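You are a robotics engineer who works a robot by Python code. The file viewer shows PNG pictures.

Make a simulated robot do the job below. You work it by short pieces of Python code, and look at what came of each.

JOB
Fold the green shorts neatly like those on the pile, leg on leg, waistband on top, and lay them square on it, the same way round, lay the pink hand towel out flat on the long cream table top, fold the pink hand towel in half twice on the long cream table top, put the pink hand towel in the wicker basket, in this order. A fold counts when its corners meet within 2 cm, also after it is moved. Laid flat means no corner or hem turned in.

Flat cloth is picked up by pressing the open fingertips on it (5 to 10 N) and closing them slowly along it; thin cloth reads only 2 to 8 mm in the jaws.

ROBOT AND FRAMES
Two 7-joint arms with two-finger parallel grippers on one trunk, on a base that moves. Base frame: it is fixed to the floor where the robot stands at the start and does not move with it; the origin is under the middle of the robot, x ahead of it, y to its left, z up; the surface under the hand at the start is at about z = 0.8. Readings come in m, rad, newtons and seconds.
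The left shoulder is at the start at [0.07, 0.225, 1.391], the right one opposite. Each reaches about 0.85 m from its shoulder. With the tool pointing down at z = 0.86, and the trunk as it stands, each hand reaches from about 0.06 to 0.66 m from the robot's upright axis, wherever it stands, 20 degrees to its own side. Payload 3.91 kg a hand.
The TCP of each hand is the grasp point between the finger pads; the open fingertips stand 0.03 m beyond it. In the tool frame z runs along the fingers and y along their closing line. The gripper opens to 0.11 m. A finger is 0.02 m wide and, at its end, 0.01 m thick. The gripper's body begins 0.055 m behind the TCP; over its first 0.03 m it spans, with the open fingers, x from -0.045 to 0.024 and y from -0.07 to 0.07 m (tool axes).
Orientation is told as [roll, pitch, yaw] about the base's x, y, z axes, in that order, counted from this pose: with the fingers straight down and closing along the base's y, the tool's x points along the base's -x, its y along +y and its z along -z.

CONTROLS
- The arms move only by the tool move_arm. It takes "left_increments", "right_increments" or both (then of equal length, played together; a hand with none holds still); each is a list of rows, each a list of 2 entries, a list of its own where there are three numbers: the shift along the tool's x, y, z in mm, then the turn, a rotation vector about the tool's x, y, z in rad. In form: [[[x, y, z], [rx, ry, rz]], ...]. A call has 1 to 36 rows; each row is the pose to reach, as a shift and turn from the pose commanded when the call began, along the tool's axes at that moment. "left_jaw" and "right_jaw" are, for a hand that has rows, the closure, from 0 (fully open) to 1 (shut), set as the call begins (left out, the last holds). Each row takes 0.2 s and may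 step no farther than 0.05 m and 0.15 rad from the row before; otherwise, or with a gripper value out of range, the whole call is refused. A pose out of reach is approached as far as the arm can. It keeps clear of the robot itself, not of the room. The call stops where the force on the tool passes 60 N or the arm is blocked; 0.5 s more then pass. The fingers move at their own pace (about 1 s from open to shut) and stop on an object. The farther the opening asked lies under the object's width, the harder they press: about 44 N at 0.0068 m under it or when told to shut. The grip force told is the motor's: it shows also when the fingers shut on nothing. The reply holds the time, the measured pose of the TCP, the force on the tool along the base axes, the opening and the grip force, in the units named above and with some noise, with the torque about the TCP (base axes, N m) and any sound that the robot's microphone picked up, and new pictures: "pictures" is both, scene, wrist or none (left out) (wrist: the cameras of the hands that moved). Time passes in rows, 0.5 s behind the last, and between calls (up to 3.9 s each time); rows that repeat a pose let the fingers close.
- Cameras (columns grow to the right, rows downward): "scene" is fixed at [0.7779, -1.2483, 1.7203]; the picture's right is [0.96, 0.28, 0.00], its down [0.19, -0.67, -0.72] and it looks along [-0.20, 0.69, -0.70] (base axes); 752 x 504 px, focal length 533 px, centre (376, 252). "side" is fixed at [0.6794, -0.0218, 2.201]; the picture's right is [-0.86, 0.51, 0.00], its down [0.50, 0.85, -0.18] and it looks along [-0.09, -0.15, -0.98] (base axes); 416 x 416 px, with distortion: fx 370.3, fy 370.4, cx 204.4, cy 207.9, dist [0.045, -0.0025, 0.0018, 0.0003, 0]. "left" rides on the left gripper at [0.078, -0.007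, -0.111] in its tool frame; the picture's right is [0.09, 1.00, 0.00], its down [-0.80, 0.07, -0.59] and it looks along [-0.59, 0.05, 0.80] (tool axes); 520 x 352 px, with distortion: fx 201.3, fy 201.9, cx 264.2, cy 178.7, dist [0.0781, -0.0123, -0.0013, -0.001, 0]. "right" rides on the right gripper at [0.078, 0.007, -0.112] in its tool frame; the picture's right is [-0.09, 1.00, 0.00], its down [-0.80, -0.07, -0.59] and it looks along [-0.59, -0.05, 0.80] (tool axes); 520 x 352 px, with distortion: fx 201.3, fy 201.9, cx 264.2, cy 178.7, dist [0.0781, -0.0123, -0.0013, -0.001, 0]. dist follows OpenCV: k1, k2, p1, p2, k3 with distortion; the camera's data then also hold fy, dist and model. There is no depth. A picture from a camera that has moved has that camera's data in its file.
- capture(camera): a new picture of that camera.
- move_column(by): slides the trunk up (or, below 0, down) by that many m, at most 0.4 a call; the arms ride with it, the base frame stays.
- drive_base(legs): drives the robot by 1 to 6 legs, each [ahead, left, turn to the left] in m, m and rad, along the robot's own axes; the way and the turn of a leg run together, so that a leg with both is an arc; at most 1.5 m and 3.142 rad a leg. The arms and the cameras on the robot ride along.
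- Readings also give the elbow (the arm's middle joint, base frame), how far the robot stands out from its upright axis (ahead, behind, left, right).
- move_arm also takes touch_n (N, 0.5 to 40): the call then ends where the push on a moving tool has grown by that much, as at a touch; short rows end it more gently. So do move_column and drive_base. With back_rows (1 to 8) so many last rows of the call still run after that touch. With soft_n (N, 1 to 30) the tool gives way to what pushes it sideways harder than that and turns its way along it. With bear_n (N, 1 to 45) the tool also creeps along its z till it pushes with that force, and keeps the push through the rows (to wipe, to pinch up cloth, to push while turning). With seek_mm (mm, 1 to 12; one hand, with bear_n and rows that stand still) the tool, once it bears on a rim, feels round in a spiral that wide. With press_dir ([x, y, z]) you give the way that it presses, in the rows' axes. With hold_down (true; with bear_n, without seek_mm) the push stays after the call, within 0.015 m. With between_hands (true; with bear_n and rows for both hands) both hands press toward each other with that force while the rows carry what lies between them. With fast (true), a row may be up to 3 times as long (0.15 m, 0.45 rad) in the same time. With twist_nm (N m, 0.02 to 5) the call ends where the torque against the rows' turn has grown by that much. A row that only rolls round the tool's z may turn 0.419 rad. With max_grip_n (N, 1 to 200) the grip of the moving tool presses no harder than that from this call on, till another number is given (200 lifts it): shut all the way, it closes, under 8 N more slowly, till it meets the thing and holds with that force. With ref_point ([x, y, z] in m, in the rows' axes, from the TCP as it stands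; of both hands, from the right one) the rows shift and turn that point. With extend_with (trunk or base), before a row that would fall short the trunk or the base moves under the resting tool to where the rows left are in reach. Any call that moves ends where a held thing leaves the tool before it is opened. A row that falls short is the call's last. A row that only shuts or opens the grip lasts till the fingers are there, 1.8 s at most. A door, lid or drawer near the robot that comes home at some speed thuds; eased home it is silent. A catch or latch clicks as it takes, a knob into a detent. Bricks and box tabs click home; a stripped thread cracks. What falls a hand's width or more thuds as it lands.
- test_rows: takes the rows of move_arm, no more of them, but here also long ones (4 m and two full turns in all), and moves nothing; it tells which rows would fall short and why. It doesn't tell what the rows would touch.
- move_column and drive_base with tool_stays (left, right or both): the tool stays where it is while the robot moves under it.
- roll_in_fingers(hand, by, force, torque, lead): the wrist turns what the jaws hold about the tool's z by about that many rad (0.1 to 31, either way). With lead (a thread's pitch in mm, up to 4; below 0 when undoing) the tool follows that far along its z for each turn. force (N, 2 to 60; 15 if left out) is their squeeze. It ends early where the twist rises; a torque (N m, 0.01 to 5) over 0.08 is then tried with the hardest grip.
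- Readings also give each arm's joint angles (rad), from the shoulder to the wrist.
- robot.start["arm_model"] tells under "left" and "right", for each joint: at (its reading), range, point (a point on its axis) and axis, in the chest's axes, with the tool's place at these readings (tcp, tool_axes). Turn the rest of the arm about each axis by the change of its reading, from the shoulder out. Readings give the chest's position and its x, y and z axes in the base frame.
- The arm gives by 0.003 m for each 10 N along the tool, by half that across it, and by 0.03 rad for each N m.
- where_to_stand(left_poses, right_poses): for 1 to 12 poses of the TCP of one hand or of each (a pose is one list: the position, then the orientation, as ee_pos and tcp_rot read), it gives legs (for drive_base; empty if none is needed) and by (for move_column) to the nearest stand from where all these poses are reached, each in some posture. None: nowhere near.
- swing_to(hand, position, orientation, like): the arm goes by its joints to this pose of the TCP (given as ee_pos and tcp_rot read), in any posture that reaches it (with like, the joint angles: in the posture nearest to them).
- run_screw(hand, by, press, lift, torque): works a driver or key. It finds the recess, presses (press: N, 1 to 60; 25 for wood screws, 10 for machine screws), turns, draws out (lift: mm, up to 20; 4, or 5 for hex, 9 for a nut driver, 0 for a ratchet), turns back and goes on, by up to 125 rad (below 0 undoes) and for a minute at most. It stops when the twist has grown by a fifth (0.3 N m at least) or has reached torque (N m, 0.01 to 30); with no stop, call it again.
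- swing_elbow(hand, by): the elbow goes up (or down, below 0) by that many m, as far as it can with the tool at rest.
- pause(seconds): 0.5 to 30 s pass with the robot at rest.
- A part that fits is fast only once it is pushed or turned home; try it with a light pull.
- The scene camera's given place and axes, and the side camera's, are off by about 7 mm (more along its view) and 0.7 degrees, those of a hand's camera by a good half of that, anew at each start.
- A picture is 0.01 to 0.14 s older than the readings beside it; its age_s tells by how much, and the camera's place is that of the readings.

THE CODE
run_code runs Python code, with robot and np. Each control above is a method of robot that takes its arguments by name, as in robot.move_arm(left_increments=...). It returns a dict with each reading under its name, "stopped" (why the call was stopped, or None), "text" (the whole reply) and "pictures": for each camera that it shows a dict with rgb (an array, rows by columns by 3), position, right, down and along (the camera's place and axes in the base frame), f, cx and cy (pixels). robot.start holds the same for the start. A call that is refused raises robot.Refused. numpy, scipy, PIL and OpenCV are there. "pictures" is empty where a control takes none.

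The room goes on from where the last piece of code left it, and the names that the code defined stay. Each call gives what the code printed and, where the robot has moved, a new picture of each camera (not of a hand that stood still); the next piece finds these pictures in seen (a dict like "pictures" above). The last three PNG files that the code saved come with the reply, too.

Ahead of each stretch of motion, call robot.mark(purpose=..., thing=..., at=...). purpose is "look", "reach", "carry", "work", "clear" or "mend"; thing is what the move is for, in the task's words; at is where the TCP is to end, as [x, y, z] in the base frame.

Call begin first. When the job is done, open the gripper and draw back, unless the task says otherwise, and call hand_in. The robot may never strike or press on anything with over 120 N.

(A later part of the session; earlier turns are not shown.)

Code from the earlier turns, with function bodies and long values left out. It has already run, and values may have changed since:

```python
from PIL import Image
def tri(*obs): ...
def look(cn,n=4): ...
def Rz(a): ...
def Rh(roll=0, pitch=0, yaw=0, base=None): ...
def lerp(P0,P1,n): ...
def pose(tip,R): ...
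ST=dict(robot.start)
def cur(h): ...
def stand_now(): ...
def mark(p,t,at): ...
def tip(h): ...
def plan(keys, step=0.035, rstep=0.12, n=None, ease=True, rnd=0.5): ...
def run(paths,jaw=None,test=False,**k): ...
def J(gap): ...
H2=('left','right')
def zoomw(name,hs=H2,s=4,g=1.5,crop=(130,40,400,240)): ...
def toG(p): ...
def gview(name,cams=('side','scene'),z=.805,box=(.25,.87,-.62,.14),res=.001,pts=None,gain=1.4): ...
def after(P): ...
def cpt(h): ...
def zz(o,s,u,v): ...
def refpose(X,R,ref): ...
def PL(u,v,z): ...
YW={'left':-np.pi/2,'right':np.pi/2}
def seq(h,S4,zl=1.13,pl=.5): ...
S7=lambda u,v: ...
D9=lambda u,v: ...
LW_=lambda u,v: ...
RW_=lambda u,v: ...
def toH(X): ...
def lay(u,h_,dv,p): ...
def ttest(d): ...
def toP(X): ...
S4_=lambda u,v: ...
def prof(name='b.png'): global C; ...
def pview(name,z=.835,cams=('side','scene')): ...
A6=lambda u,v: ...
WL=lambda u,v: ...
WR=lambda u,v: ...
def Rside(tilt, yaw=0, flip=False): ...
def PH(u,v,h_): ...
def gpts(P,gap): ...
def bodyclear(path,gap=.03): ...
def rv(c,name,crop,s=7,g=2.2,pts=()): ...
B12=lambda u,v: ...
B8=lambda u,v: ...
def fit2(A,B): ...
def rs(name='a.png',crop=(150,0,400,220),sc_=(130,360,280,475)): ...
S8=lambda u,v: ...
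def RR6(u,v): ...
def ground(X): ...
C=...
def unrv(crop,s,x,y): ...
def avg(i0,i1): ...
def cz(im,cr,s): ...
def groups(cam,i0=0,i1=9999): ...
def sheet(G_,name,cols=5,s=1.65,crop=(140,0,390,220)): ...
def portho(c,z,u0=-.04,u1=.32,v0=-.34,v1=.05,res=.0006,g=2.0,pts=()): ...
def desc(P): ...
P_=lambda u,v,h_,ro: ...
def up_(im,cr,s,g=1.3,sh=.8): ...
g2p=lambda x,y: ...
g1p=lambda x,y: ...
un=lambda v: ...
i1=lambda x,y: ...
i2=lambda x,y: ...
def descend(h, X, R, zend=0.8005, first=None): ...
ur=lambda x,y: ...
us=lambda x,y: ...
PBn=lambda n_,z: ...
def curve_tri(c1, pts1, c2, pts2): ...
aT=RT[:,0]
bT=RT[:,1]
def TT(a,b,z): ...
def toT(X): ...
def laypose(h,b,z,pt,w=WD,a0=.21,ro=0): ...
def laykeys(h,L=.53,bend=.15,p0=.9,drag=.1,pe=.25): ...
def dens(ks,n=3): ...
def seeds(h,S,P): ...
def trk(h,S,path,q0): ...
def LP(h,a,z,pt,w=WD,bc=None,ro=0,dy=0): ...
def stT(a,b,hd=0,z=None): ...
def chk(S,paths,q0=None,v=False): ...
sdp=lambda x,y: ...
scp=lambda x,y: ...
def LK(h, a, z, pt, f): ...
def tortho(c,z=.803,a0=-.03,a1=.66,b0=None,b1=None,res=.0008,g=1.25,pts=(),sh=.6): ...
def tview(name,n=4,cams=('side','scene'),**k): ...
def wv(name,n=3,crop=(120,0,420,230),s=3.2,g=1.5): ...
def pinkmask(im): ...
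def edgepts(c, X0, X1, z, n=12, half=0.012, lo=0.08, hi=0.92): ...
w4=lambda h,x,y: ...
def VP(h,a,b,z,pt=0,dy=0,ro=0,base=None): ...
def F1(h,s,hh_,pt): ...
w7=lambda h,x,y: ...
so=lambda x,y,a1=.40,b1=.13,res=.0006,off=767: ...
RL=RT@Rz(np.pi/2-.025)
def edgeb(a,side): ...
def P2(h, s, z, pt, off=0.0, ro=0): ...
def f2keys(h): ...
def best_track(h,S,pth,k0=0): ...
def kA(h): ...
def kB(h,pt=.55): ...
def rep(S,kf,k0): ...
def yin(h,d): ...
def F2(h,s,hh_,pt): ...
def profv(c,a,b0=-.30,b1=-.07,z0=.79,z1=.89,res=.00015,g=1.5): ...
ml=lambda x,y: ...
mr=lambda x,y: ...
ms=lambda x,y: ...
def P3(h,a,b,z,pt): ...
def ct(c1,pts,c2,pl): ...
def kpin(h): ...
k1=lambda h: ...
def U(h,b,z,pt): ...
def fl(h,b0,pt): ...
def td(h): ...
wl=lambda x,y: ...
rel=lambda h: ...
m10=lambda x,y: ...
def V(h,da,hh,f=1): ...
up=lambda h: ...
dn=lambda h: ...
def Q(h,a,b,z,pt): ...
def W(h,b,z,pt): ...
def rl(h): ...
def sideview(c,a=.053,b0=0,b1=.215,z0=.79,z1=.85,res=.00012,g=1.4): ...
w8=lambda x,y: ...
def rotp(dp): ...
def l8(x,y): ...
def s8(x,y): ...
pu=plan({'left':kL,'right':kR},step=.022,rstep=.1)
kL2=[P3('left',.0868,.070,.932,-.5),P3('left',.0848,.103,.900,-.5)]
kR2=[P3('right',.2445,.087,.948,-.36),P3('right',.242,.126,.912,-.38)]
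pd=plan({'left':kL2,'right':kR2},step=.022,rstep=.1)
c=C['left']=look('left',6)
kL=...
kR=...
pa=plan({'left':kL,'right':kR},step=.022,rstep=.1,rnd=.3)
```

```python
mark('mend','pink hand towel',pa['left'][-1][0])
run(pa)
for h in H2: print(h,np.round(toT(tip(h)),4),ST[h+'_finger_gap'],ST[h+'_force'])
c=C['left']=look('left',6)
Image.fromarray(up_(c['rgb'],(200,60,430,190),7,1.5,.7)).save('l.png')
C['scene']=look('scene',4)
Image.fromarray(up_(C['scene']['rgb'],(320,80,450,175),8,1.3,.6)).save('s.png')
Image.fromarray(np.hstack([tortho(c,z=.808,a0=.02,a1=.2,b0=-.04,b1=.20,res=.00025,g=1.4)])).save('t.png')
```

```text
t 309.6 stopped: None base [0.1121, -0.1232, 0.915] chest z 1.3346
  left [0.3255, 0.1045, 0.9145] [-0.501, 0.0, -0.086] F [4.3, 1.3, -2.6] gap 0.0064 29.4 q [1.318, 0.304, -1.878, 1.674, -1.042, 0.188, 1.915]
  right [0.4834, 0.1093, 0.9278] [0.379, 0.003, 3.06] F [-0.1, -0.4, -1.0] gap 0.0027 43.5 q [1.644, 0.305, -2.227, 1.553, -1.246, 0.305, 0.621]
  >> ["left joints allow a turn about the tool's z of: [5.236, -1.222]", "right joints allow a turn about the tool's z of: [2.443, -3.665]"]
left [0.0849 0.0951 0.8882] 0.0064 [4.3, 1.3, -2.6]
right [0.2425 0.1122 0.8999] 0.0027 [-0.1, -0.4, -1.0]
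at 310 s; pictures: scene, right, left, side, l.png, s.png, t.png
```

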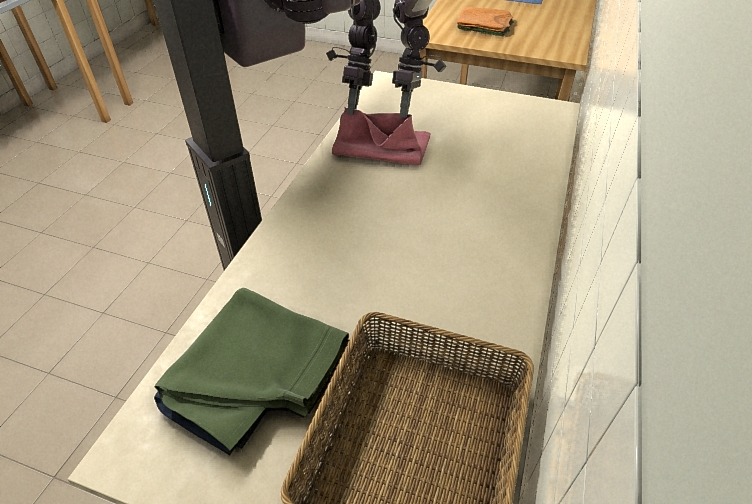

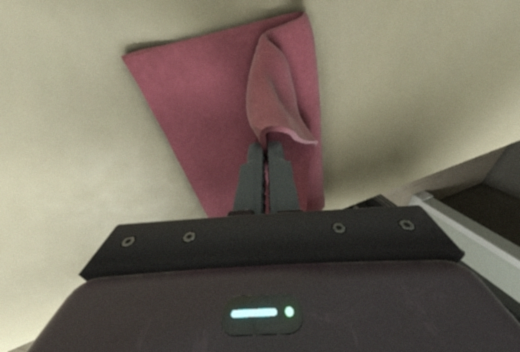

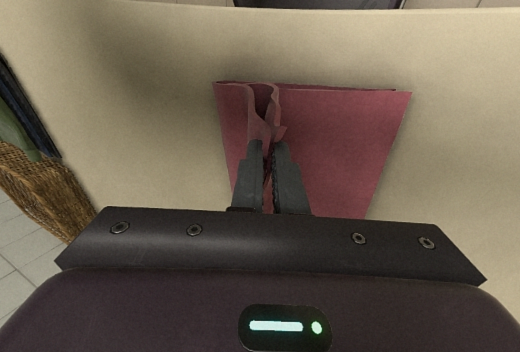

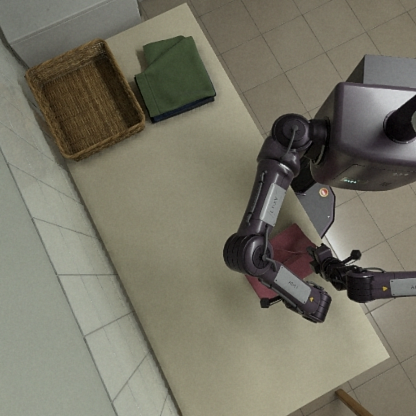

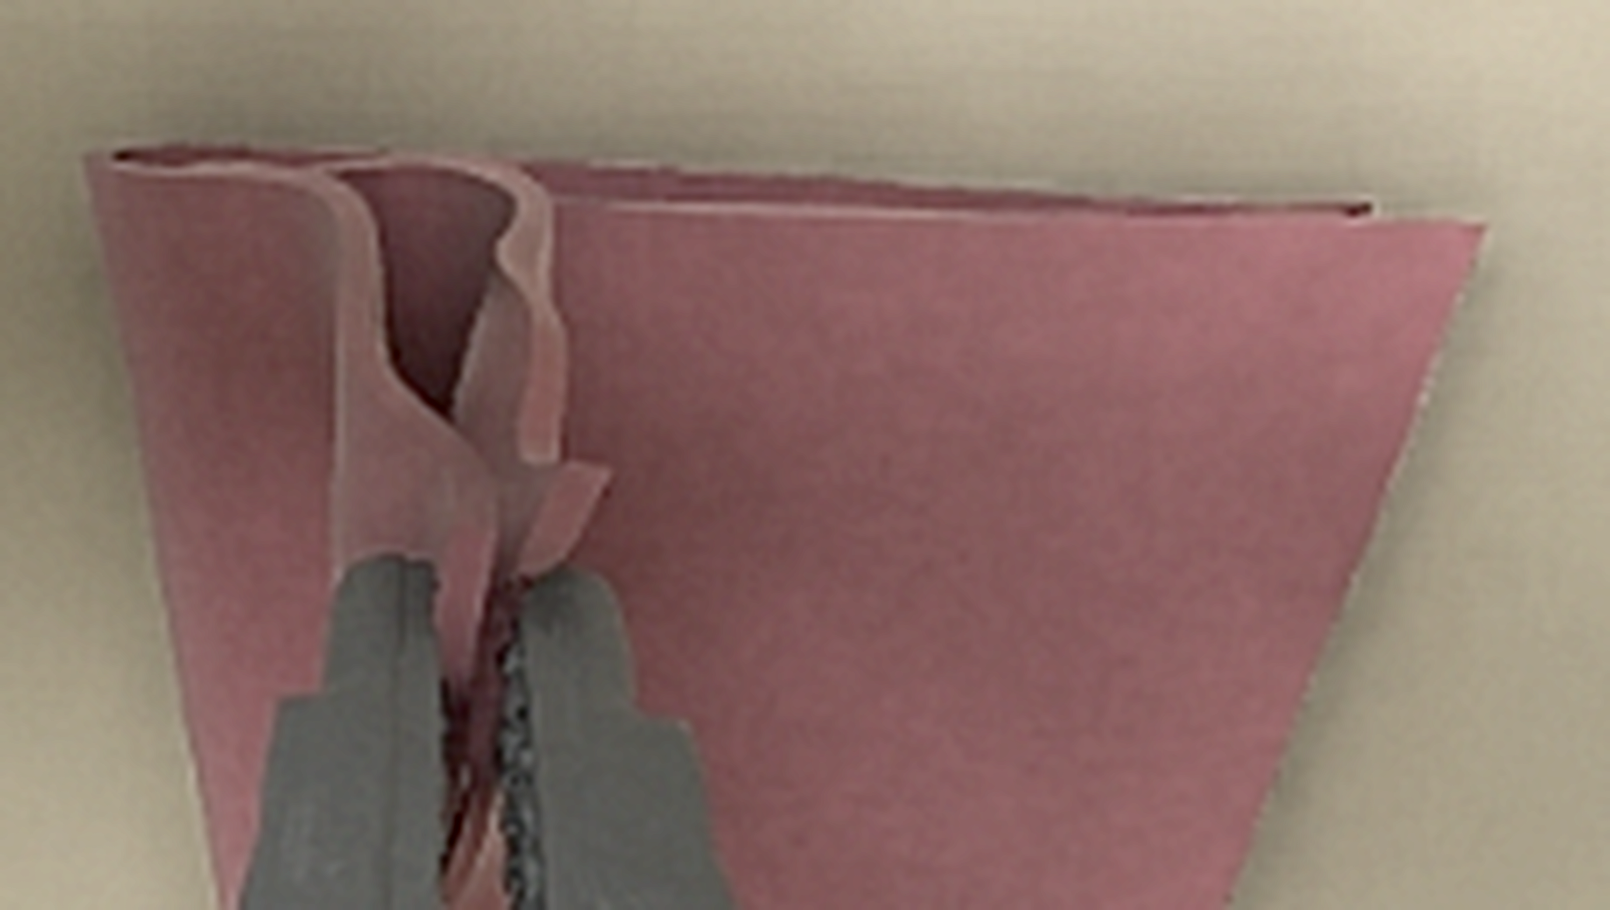

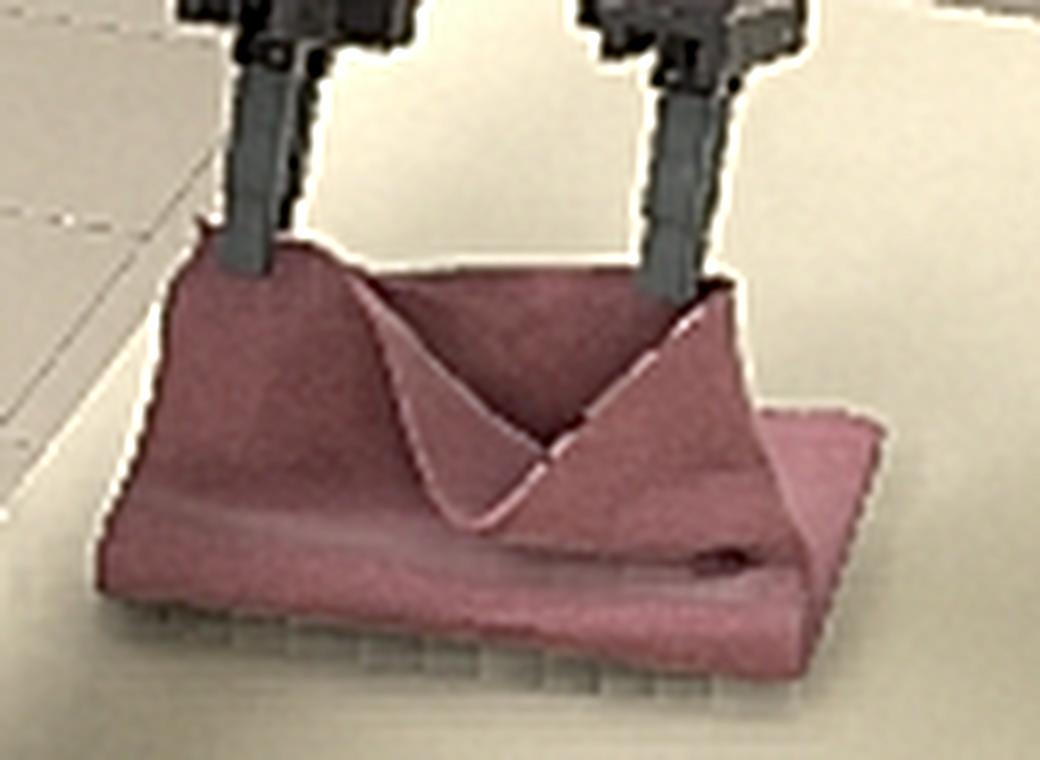

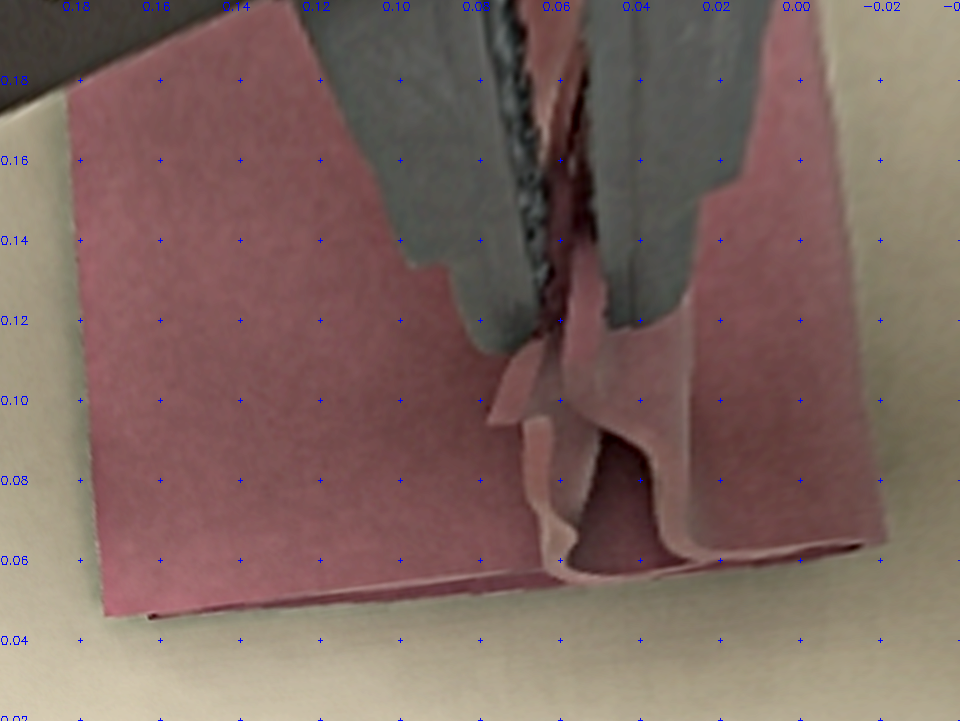

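```python
kL=[P3('left',.0832,.122,.863,-.5),P3('left',.0822,.140,.836,-.5)]
kR=[P3('right',.2415,.144,.872,-.38),P3('right',.2405,.168,.838,-.38)]
pd=plan({'left':kL,'right':kR},step=.02,rstep=.1,rnd=.3)
print(ttest(pd))
mark('mend','pink hand towel',pd['left'][-1][0])
run(pd)
for h in H2: print(h,np.round(toT(tip(h)),4),ST[h+'_finger_gap'],ST[h+'_force'])
c=C['left']=look('left',6)
C['scene']=look('scene',4)
Image.fromarray(up_(C['scene']['rgb'],(320,80,450,175),8,1.3,.6)).save('s.png')
wv('w.png',3,(60,0,460,300),2.3)
Image.fromarray(np.hstack([tortho(c,z=.808,a0=.02,a1=.2,b0=-.04,b1=.20,res=.00025,g=1.4)])).save('t.png')
```

```text
every row is in reach
t 311.4 stopped: None base [0.1121, -0.1232, 0.915] chest z 1.3346
  left [0.3254, 0.1491, 0.8622] [-0.501, -0.002, -0.086] F [4.5, 2.9, -2.1] gap 0.0064 29.2 q [1.26, 0.293, -1.944, 1.466, -0.997, 0.241, 1.733]
  right [0.4841, 0.165, 0.8656] [0.381, 0.0, 3.058] F [0.1, -0.9, -0.2] gap 0.0027 43.6 q [1.468, 0.07, -2.288, 1.114, -1.204, 0.393, 0.489]
  >> ["left joints allow a turn about the tool's z of: [5.061, -1.396]", "right joints allow a turn about the tool's z of: [2.618, -3.665]"]
left [0.0823 0.1397 0.8359] 0.0064 [4.5, 2.9, -2.1]
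right [0.2399 0.1678 0.8378] 0.0027 [0.1, -0.9, -0.2]
at 311 s; pictures: scene, right, left, side, s.png, w.png, t.png
```

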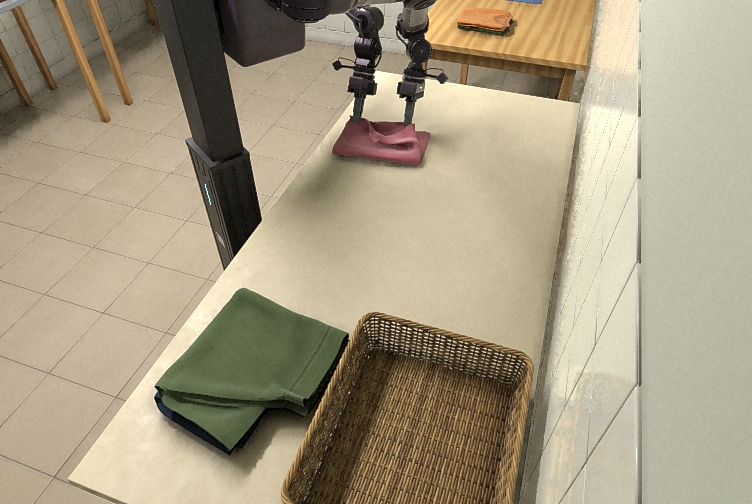

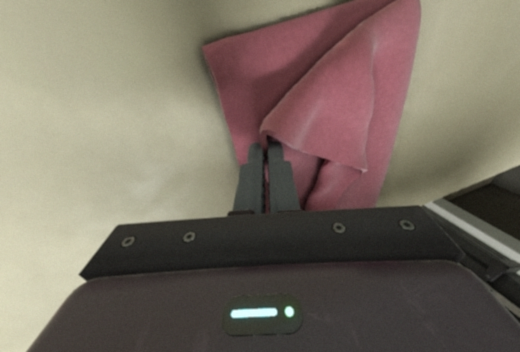

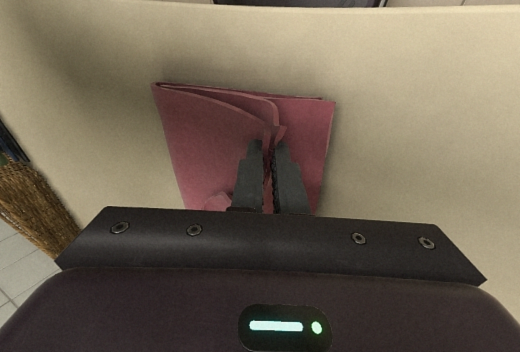

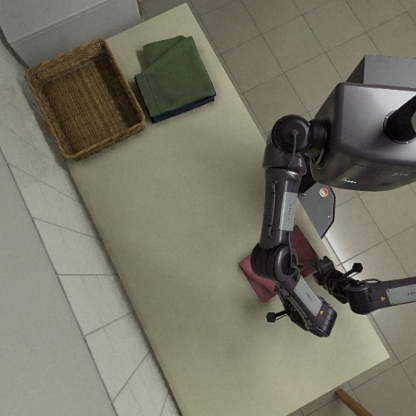

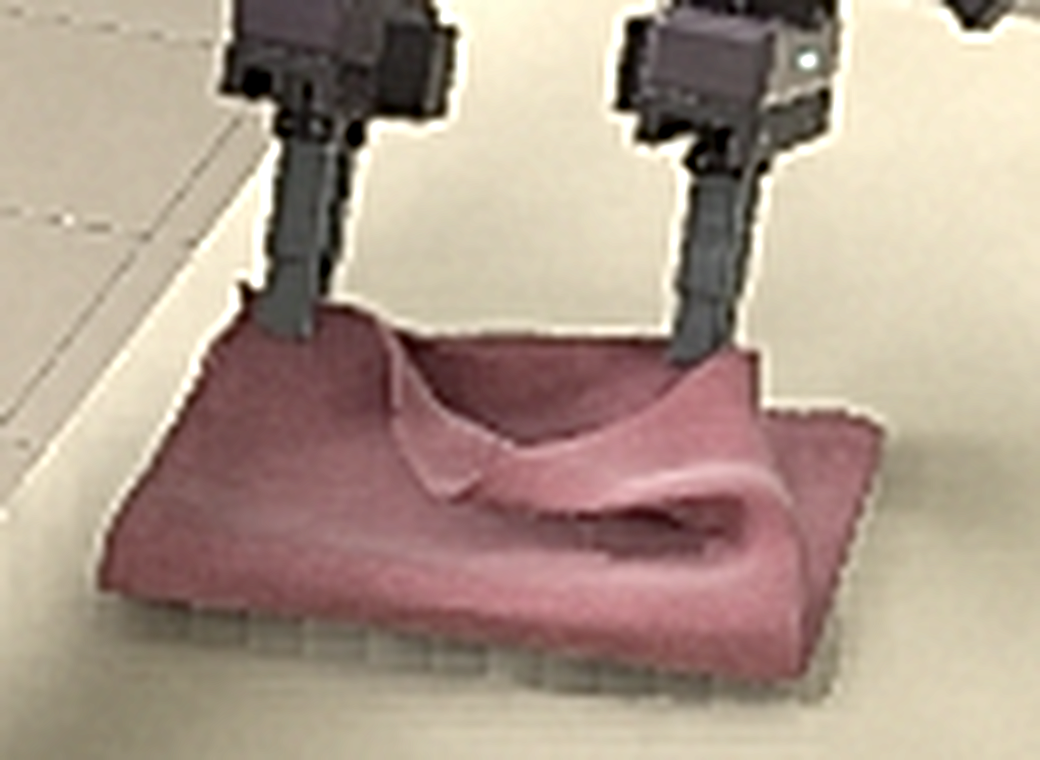

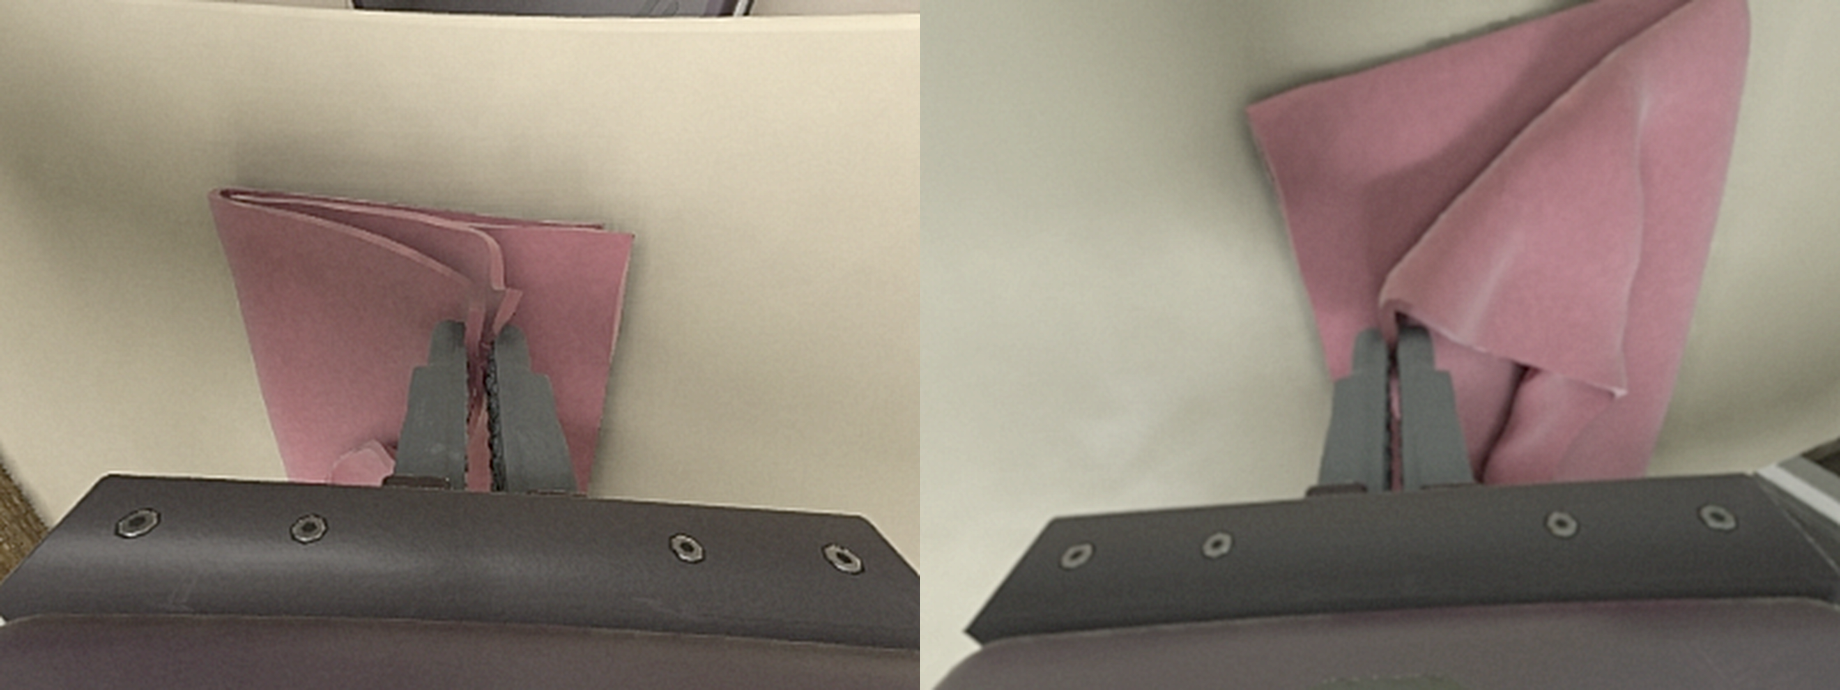

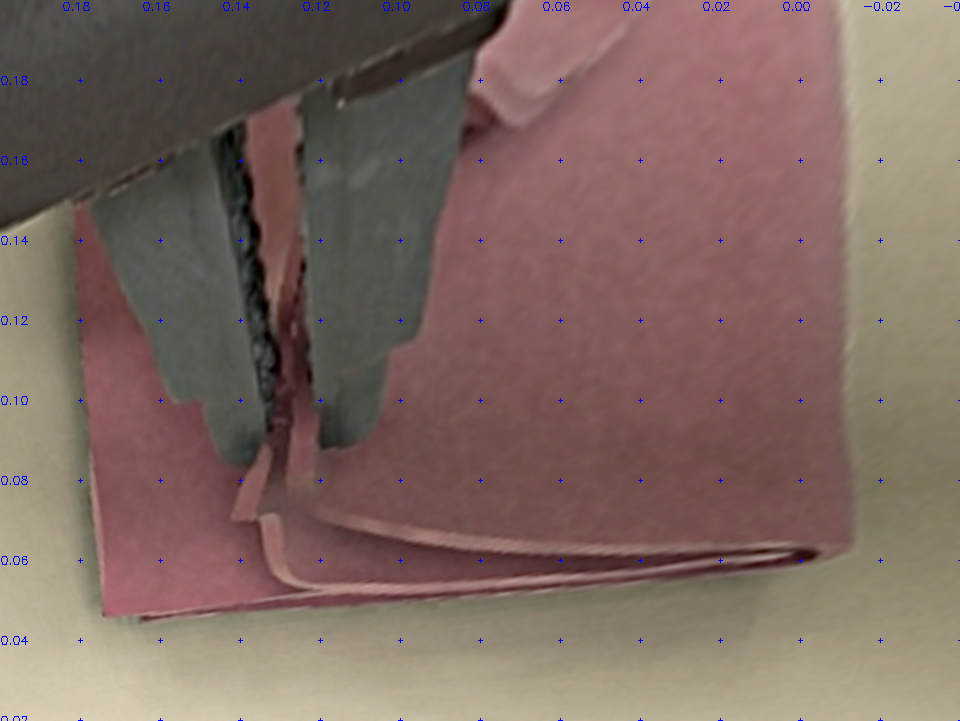

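```python
for cn in ['left','right','scene']: C[cn]=look(cn,6)
Image.fromarray(up_(C['right']['rgb'],(190,0,430,220),5,1.4,.7)).save('r.png')
Image.fromarray(np.hstack([tortho(C['right'],z=.83,a0=.12,a1=.34,b0=-.02,b1=.22,res=.0003,g=1.4),tortho(C['scene'],z=.83,a0=.12,a1=.34,b0=-.02,b1=.22,res=.0003,g=1.4)])).save('t.png')
X,e=tri((C['right'],np.array([364.3,171.7])),(C['scene'],s8(455,497)));print(toT(X),e)
X,e=tri((C['right'],np.array([364.3,171.7])),(C['scene'],s8(520,455)));print(toT(X),e)
X,e=tri((C['left'],np.array([222,194.])),(C['scene'],s8(450,497)));print(toT(X),e)
X,e=tri((C['left'],np.array([222,194.])),(C['right'],np.array([364.3,171.7])));print(toT(X),e)
print(toT(C['right']['position']),toT(C['scene']['position']))
```

```text
[0.1793 0.0565 0.8338] [array([0.1, 0.8]), array([0.2, 0.2])]
[0.197  0.0736 0.8474] [array([-0.3, -1.6]), array([-0.4, -0.4])]
[0.1669 0.0775 0.8173] [array([0.5, 2.3]), array([-0.8,  0.4])]
[0.1738 0.0604 0.8189] [array([-11.4,   2.5]), array([-13.5,  -0.8])]
[0.3194 0.2115 0.9668] [ 0.6147 -1.2172  1.7189]
at 311 s; pictures: r.png, t.png
```

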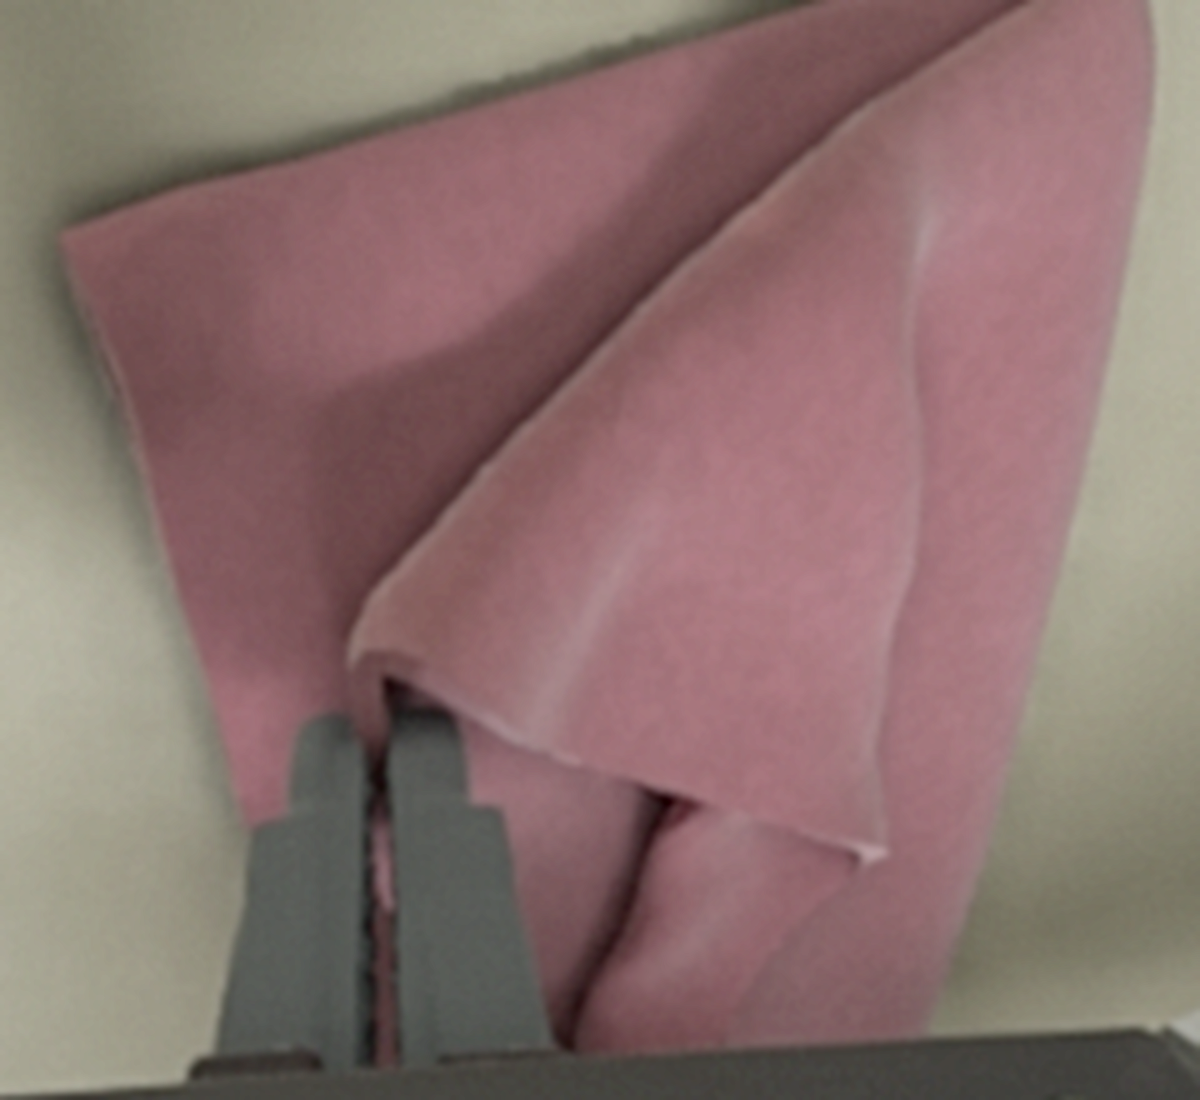

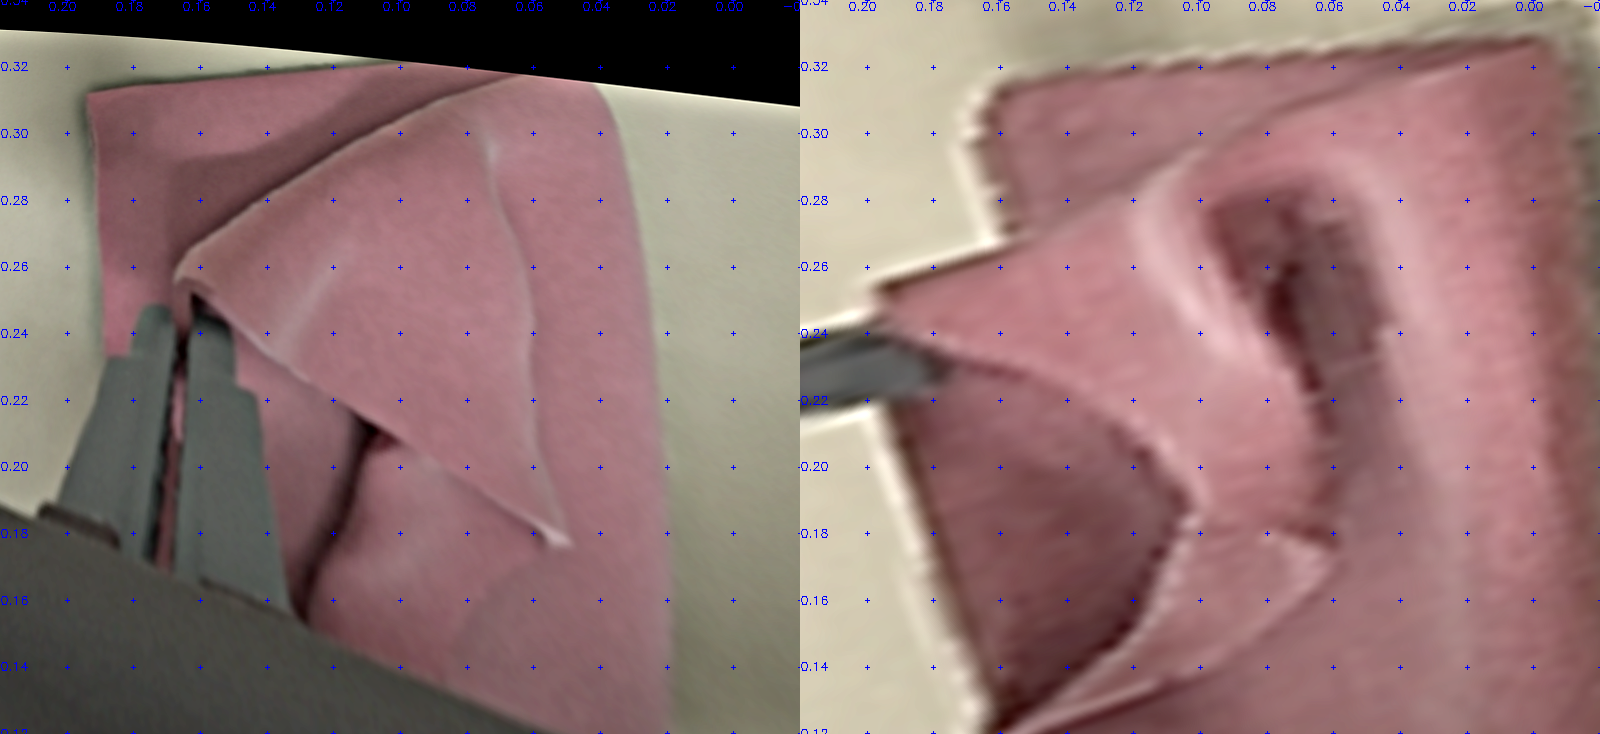

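```python
def PF(h,a,b,z,pt,phi): return pose(TT(a,b,z),Rh(0,pt,YW[h],Rz(phi)@RL))
print(np.round(RL.T@aT,3),np.round(RL.T@bT,3))
ph=np.radians(58)
r0=[P3('right',.240,.170,.837,-.38),P3('right',.2395,.176,.838,-.38),P3('right',.239,.183,.842,-.38)]
ks=[r0[-1],PF('right',.238,.181,.868,-.3,.1),PF('right',.234,.160,.888,-.15,.5),PF('right',.230,.130,.888,-.1,ph)]
seg=lerp(ks[0],ks[1],3)[1:]+lerp(ks[1],ks[2],5)[1:]+lerp(ks[2],ks[3],6)[1:]
pr={'right':r0+seg}
print(ttest(pr))
full={'right':pr['right'],'left':[cur('left')]*len(pr['right'])}
print(chk(stand_now(),full))
# the pinch and the pull that follow
nxt=lerp(ks[3],PF('right',.230,.122,.8125,-.13,ph),4)[1:]+dens([PF('right',.230,.122,.8125,-.13,ph),PF('right',.255,.15,.855,-.1,1.2),PF('right',.298,.172,.835,0,1.5)],3)[1:]
full={'right':pr['right']+nxt,'left':[cur('left')]*(len(pr['right'])+len(nxt))}
print(ttest({'right':full['right']}));print(chk(stand_now(),full))
```

```text
[ 0.025 -1.     0.   ] [1.    0.025 0.   ]
every row is in reach
({'right': 0.0, 'left': 0.0}, array([0.038, 0.157]), {'right': 0.12, 'left': 0.36})
every row is in reach
({'right': 0.0, 'left': 0.0}, array([0.035, 0.157]), {'right': 0.12, 'left': 0.36})
at 311 s; pictures: scene, side
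```

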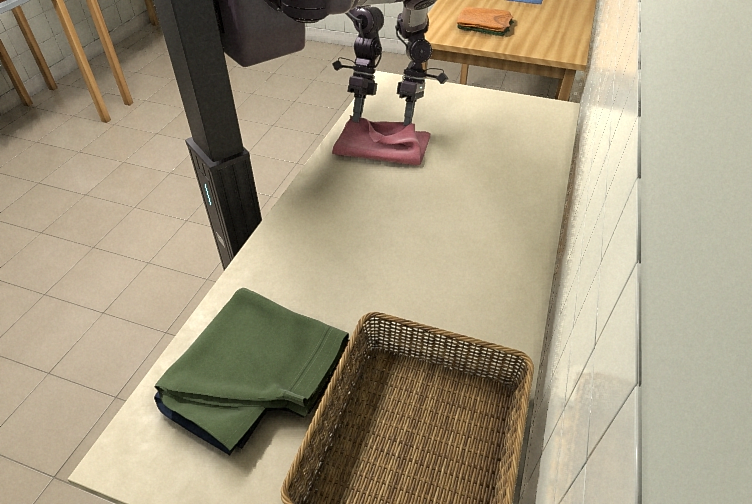

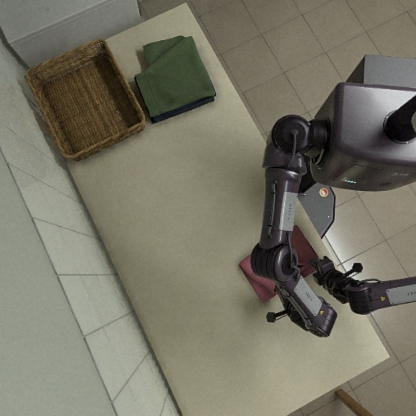

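```python
ks=[r0[-1],PF('right',.238,.181,.868,-.3,.1),PF('right',.234,.160,.888,-.1,.5),PF('right',.230,.130,.888,.1,ph)]
seg=lerp(ks[0],ks[1],3)[1:]+lerp(ks[1],ks[2],5)[1:]+lerp(ks[2],ks[3],6)[1:]
pr={'right':r0+seg}
nxt=lerp(ks[3],PF('right',.230,.122,.8125,.13,ph),4)[1:]+dens([PF('right',.230,.122,.8125,.13,ph),PF('right',.255,.15,.855,.1,1.2),PF('right',.298,.172,.835,0,1.5)],3)[1:]
t=ttest({'right':pr['right']+nxt});print(t)
print(chk(stand_now(),{'right':pr['right']+nxt,'left':[cur('left')]*(len(pr['right'])+len(nxt))}))
if t.startswith('every'):
    mark('mend','pink hand towel',ks[-1][0])
    run(pr,jaw={'right':J(.04)})
    for cn in ['left','right','scene']: C[cn]=look(cn,6)
    Image.fromarray(up_(C['right']['rgb'],(110,0,430,230),4.5,1.4,.7)).save('r.png')
    Image.fromarray(np.hstack([tortho(C['right'],z=.83,a0=.12,a1=.34,b0=-.02,b1=.22,res=.0003,g=1.4),tortho(C['scene'],z=.83,a0=.12,a1=.34,b0=-.02,b1=.22,res=.0003,g=1.4)])).save('t.png')
    Image.fromarray(up_(C['scene']['rgb'],(320,80,450,175),8,1.3,.6)).save('s.png')
```

```text
every row is in reach
({'right': 0.0, 'left': 0.0}, array([0.039, 0.157]), {'right': 0.12, 'left': 0.36})
t 314.6 stopped: None base [0.1121, -0.1232, 0.915] chest z 1.3336
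  left [0.3256, 0.1491, 0.8617] [-0.499, 0.0, -0.086] F [2.5, 3.2, -2.6] gap 0.0064 29.0 q [1.262, 0.293, -1.944, 1.466, -0.998, 0.244, 1.731]
  right [0.4745, 0.114, 0.9185] [-0.101, 0.0, -2.21] F [1.6, 3.3, -1.9] gap 0.0396 0.0 q [1.62, 0.665, -2.166, 1.888, -0.925, -0.094, -0.419]
  >> ["right joints allow a turn about the tool's z of: [3.665, -2.618]"]
at 315 s; pictures: scene, right, side, r.png, t.png, s.png
```

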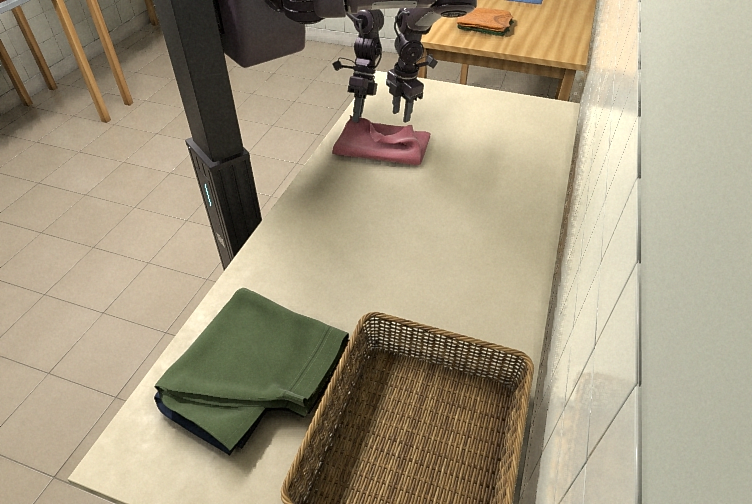

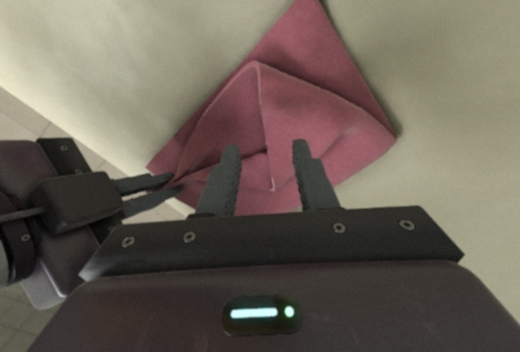

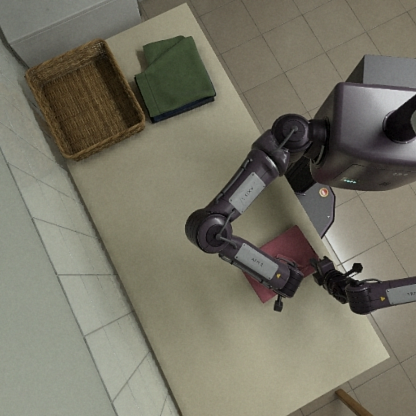

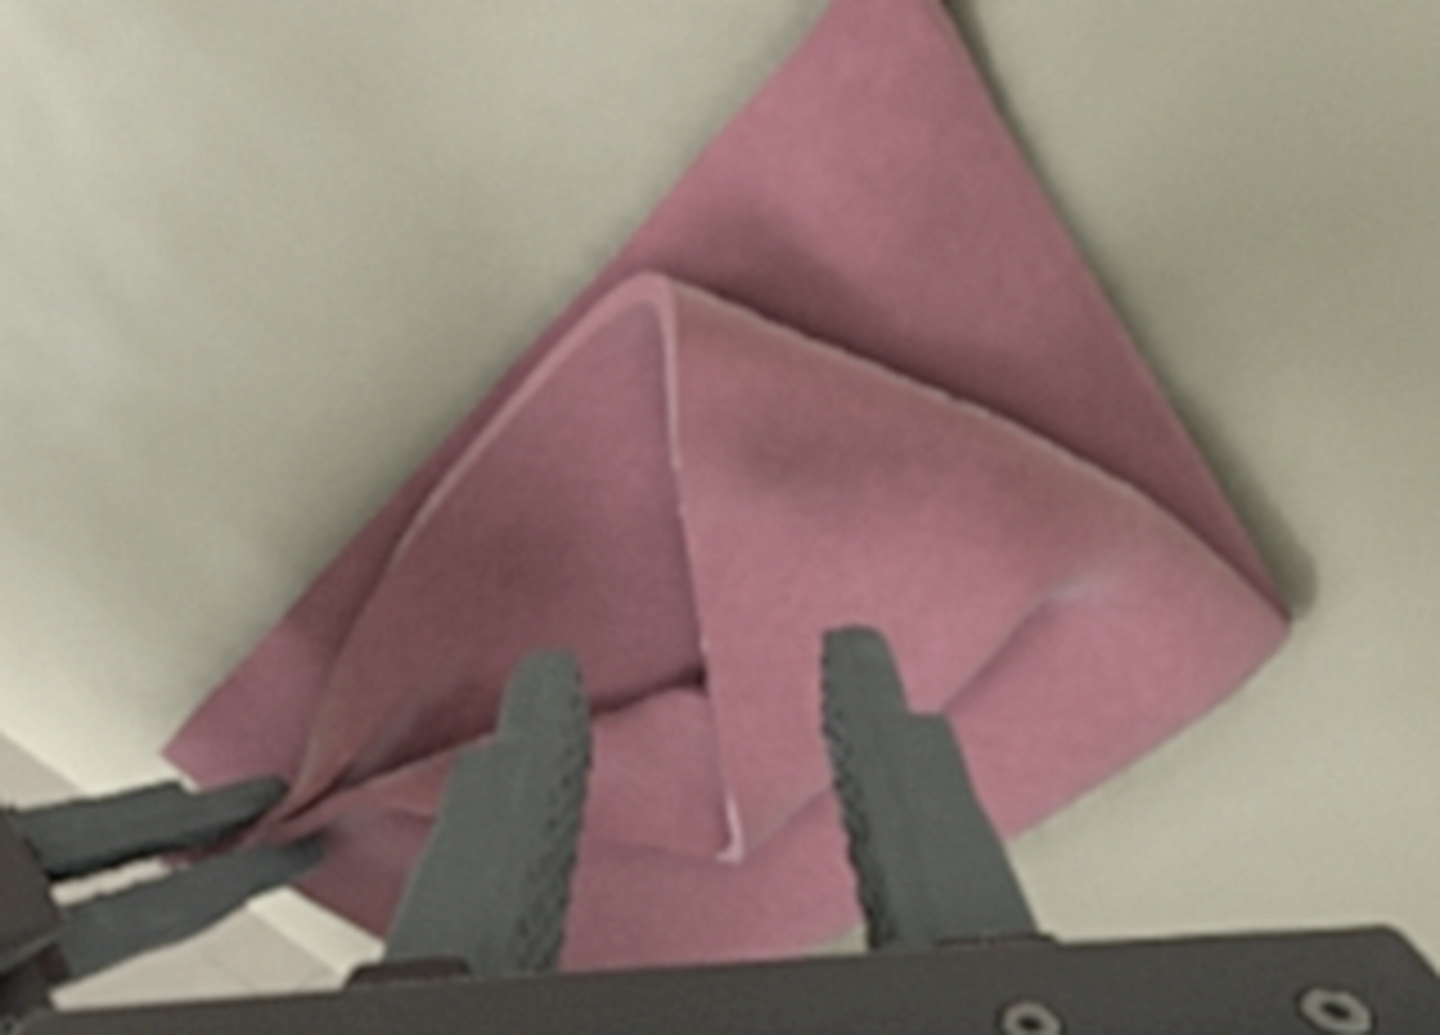

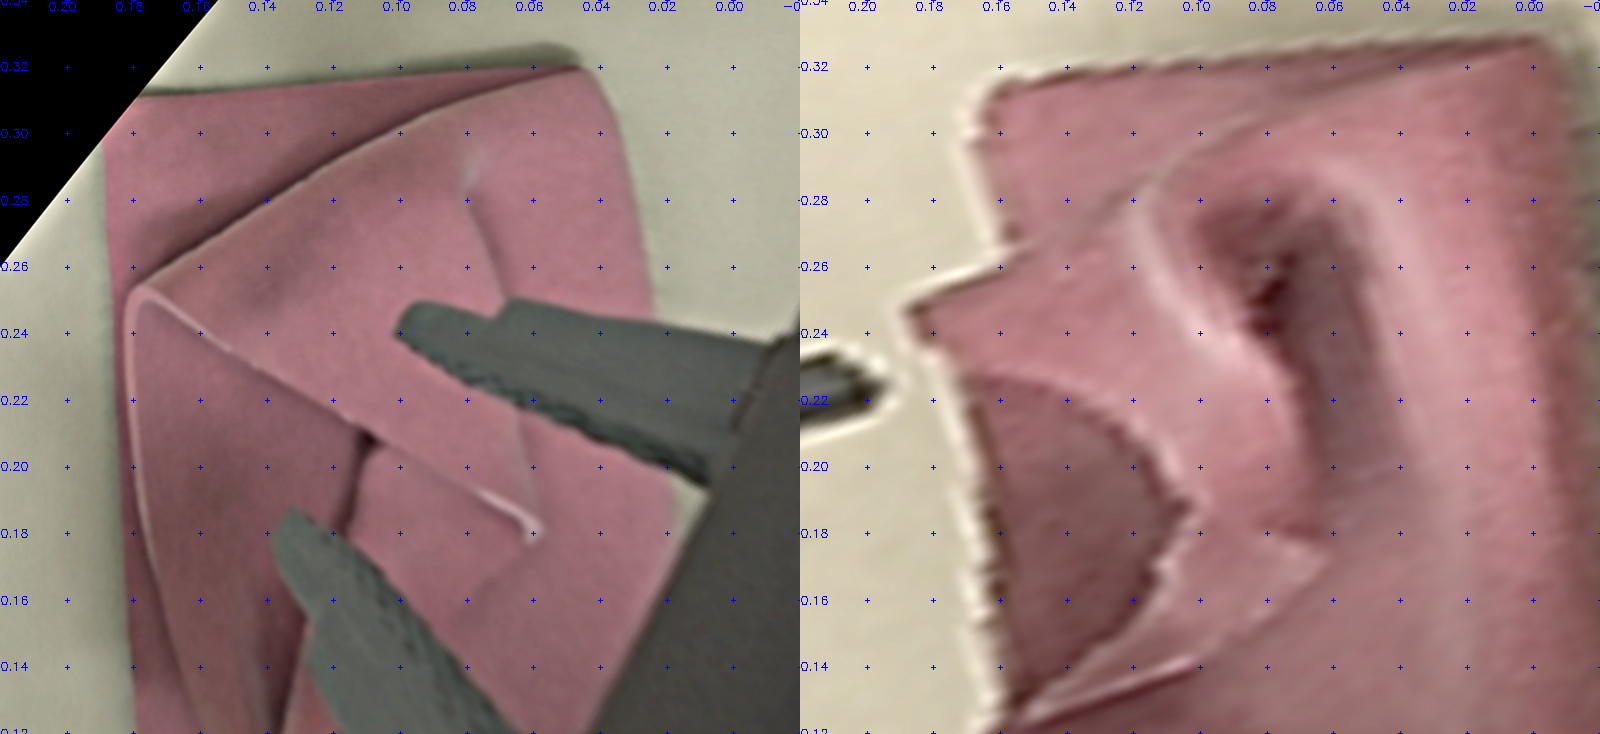

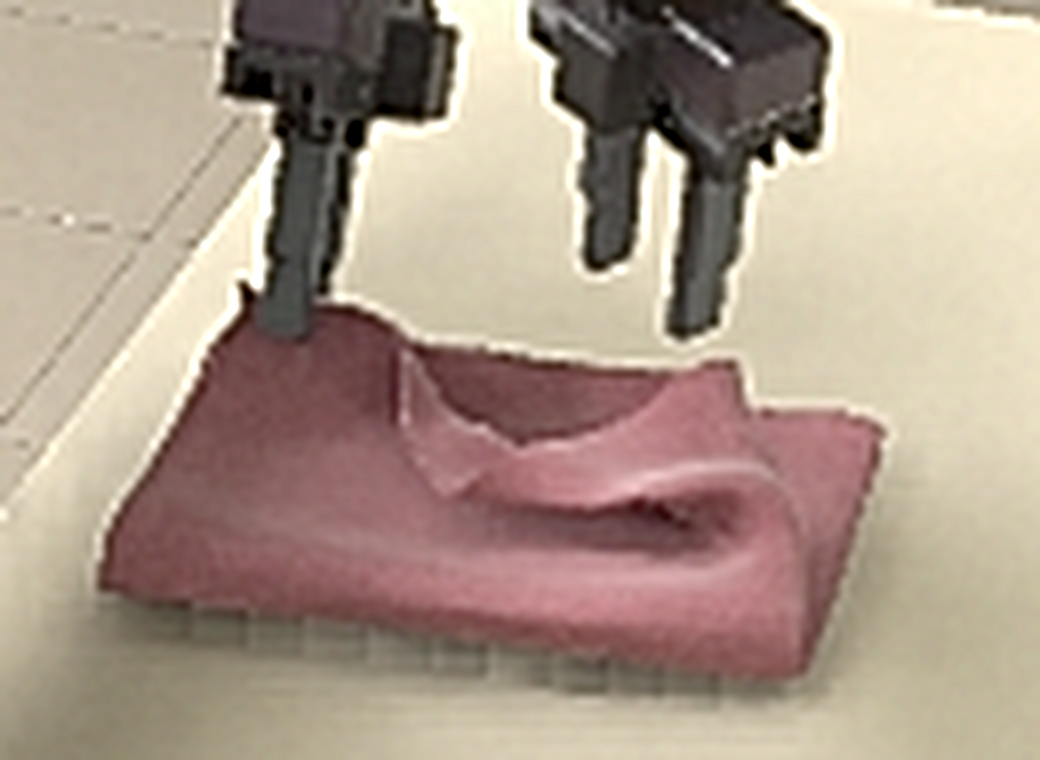

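```python
tg=PF('right',.2296,.1288,.8137,.15,ph)
pr=plan({'right':[PF('right',.2296,.1288,.835,.15,ph),tg]},step=.025)
print(ttest(pr))
mark('mend','pink hand towel',tg[0])
F0=np.array(ST['right_force'])
run(pr)
print(toT(tip('right')),np.array(ST['right_force'])-F0)
C['right']=look('right',5)
Image.fromarray(up_(C['right']['rgb'],(110,0,430,230),4.5,1.4,.7)).save('r.png')
```

```text
every row is in reach
t 316.2 stopped: None base [0.1121, -0.1232, 0.915] chest z 1.3348
  left [0.3251, 0.1489, 0.8618] [-0.499, 0.0, -0.086] F [2.0, 2.6, -2.5] gap 0.0064 29.4 q [1.26, 0.291, -1.946, 1.461, -0.997, 0.244, 1.73]
  right [0.4741, 0.1132, 0.8459] [-0.141, 0.0, -2.21] F [2.6, -1.6, 8.9] gap 0.0396 0.1 q [1.407, 0.642, -2.152, 1.714, -0.787, -0.148, -0.569]
  >> ["right joints allow a turn about the tool's z of: [3.84, -2.618]"]
[0.2296 0.129  0.8162] [ 1.  -4.9 10.8]
at 316 s; pictures: scene, right, side, r.png
```

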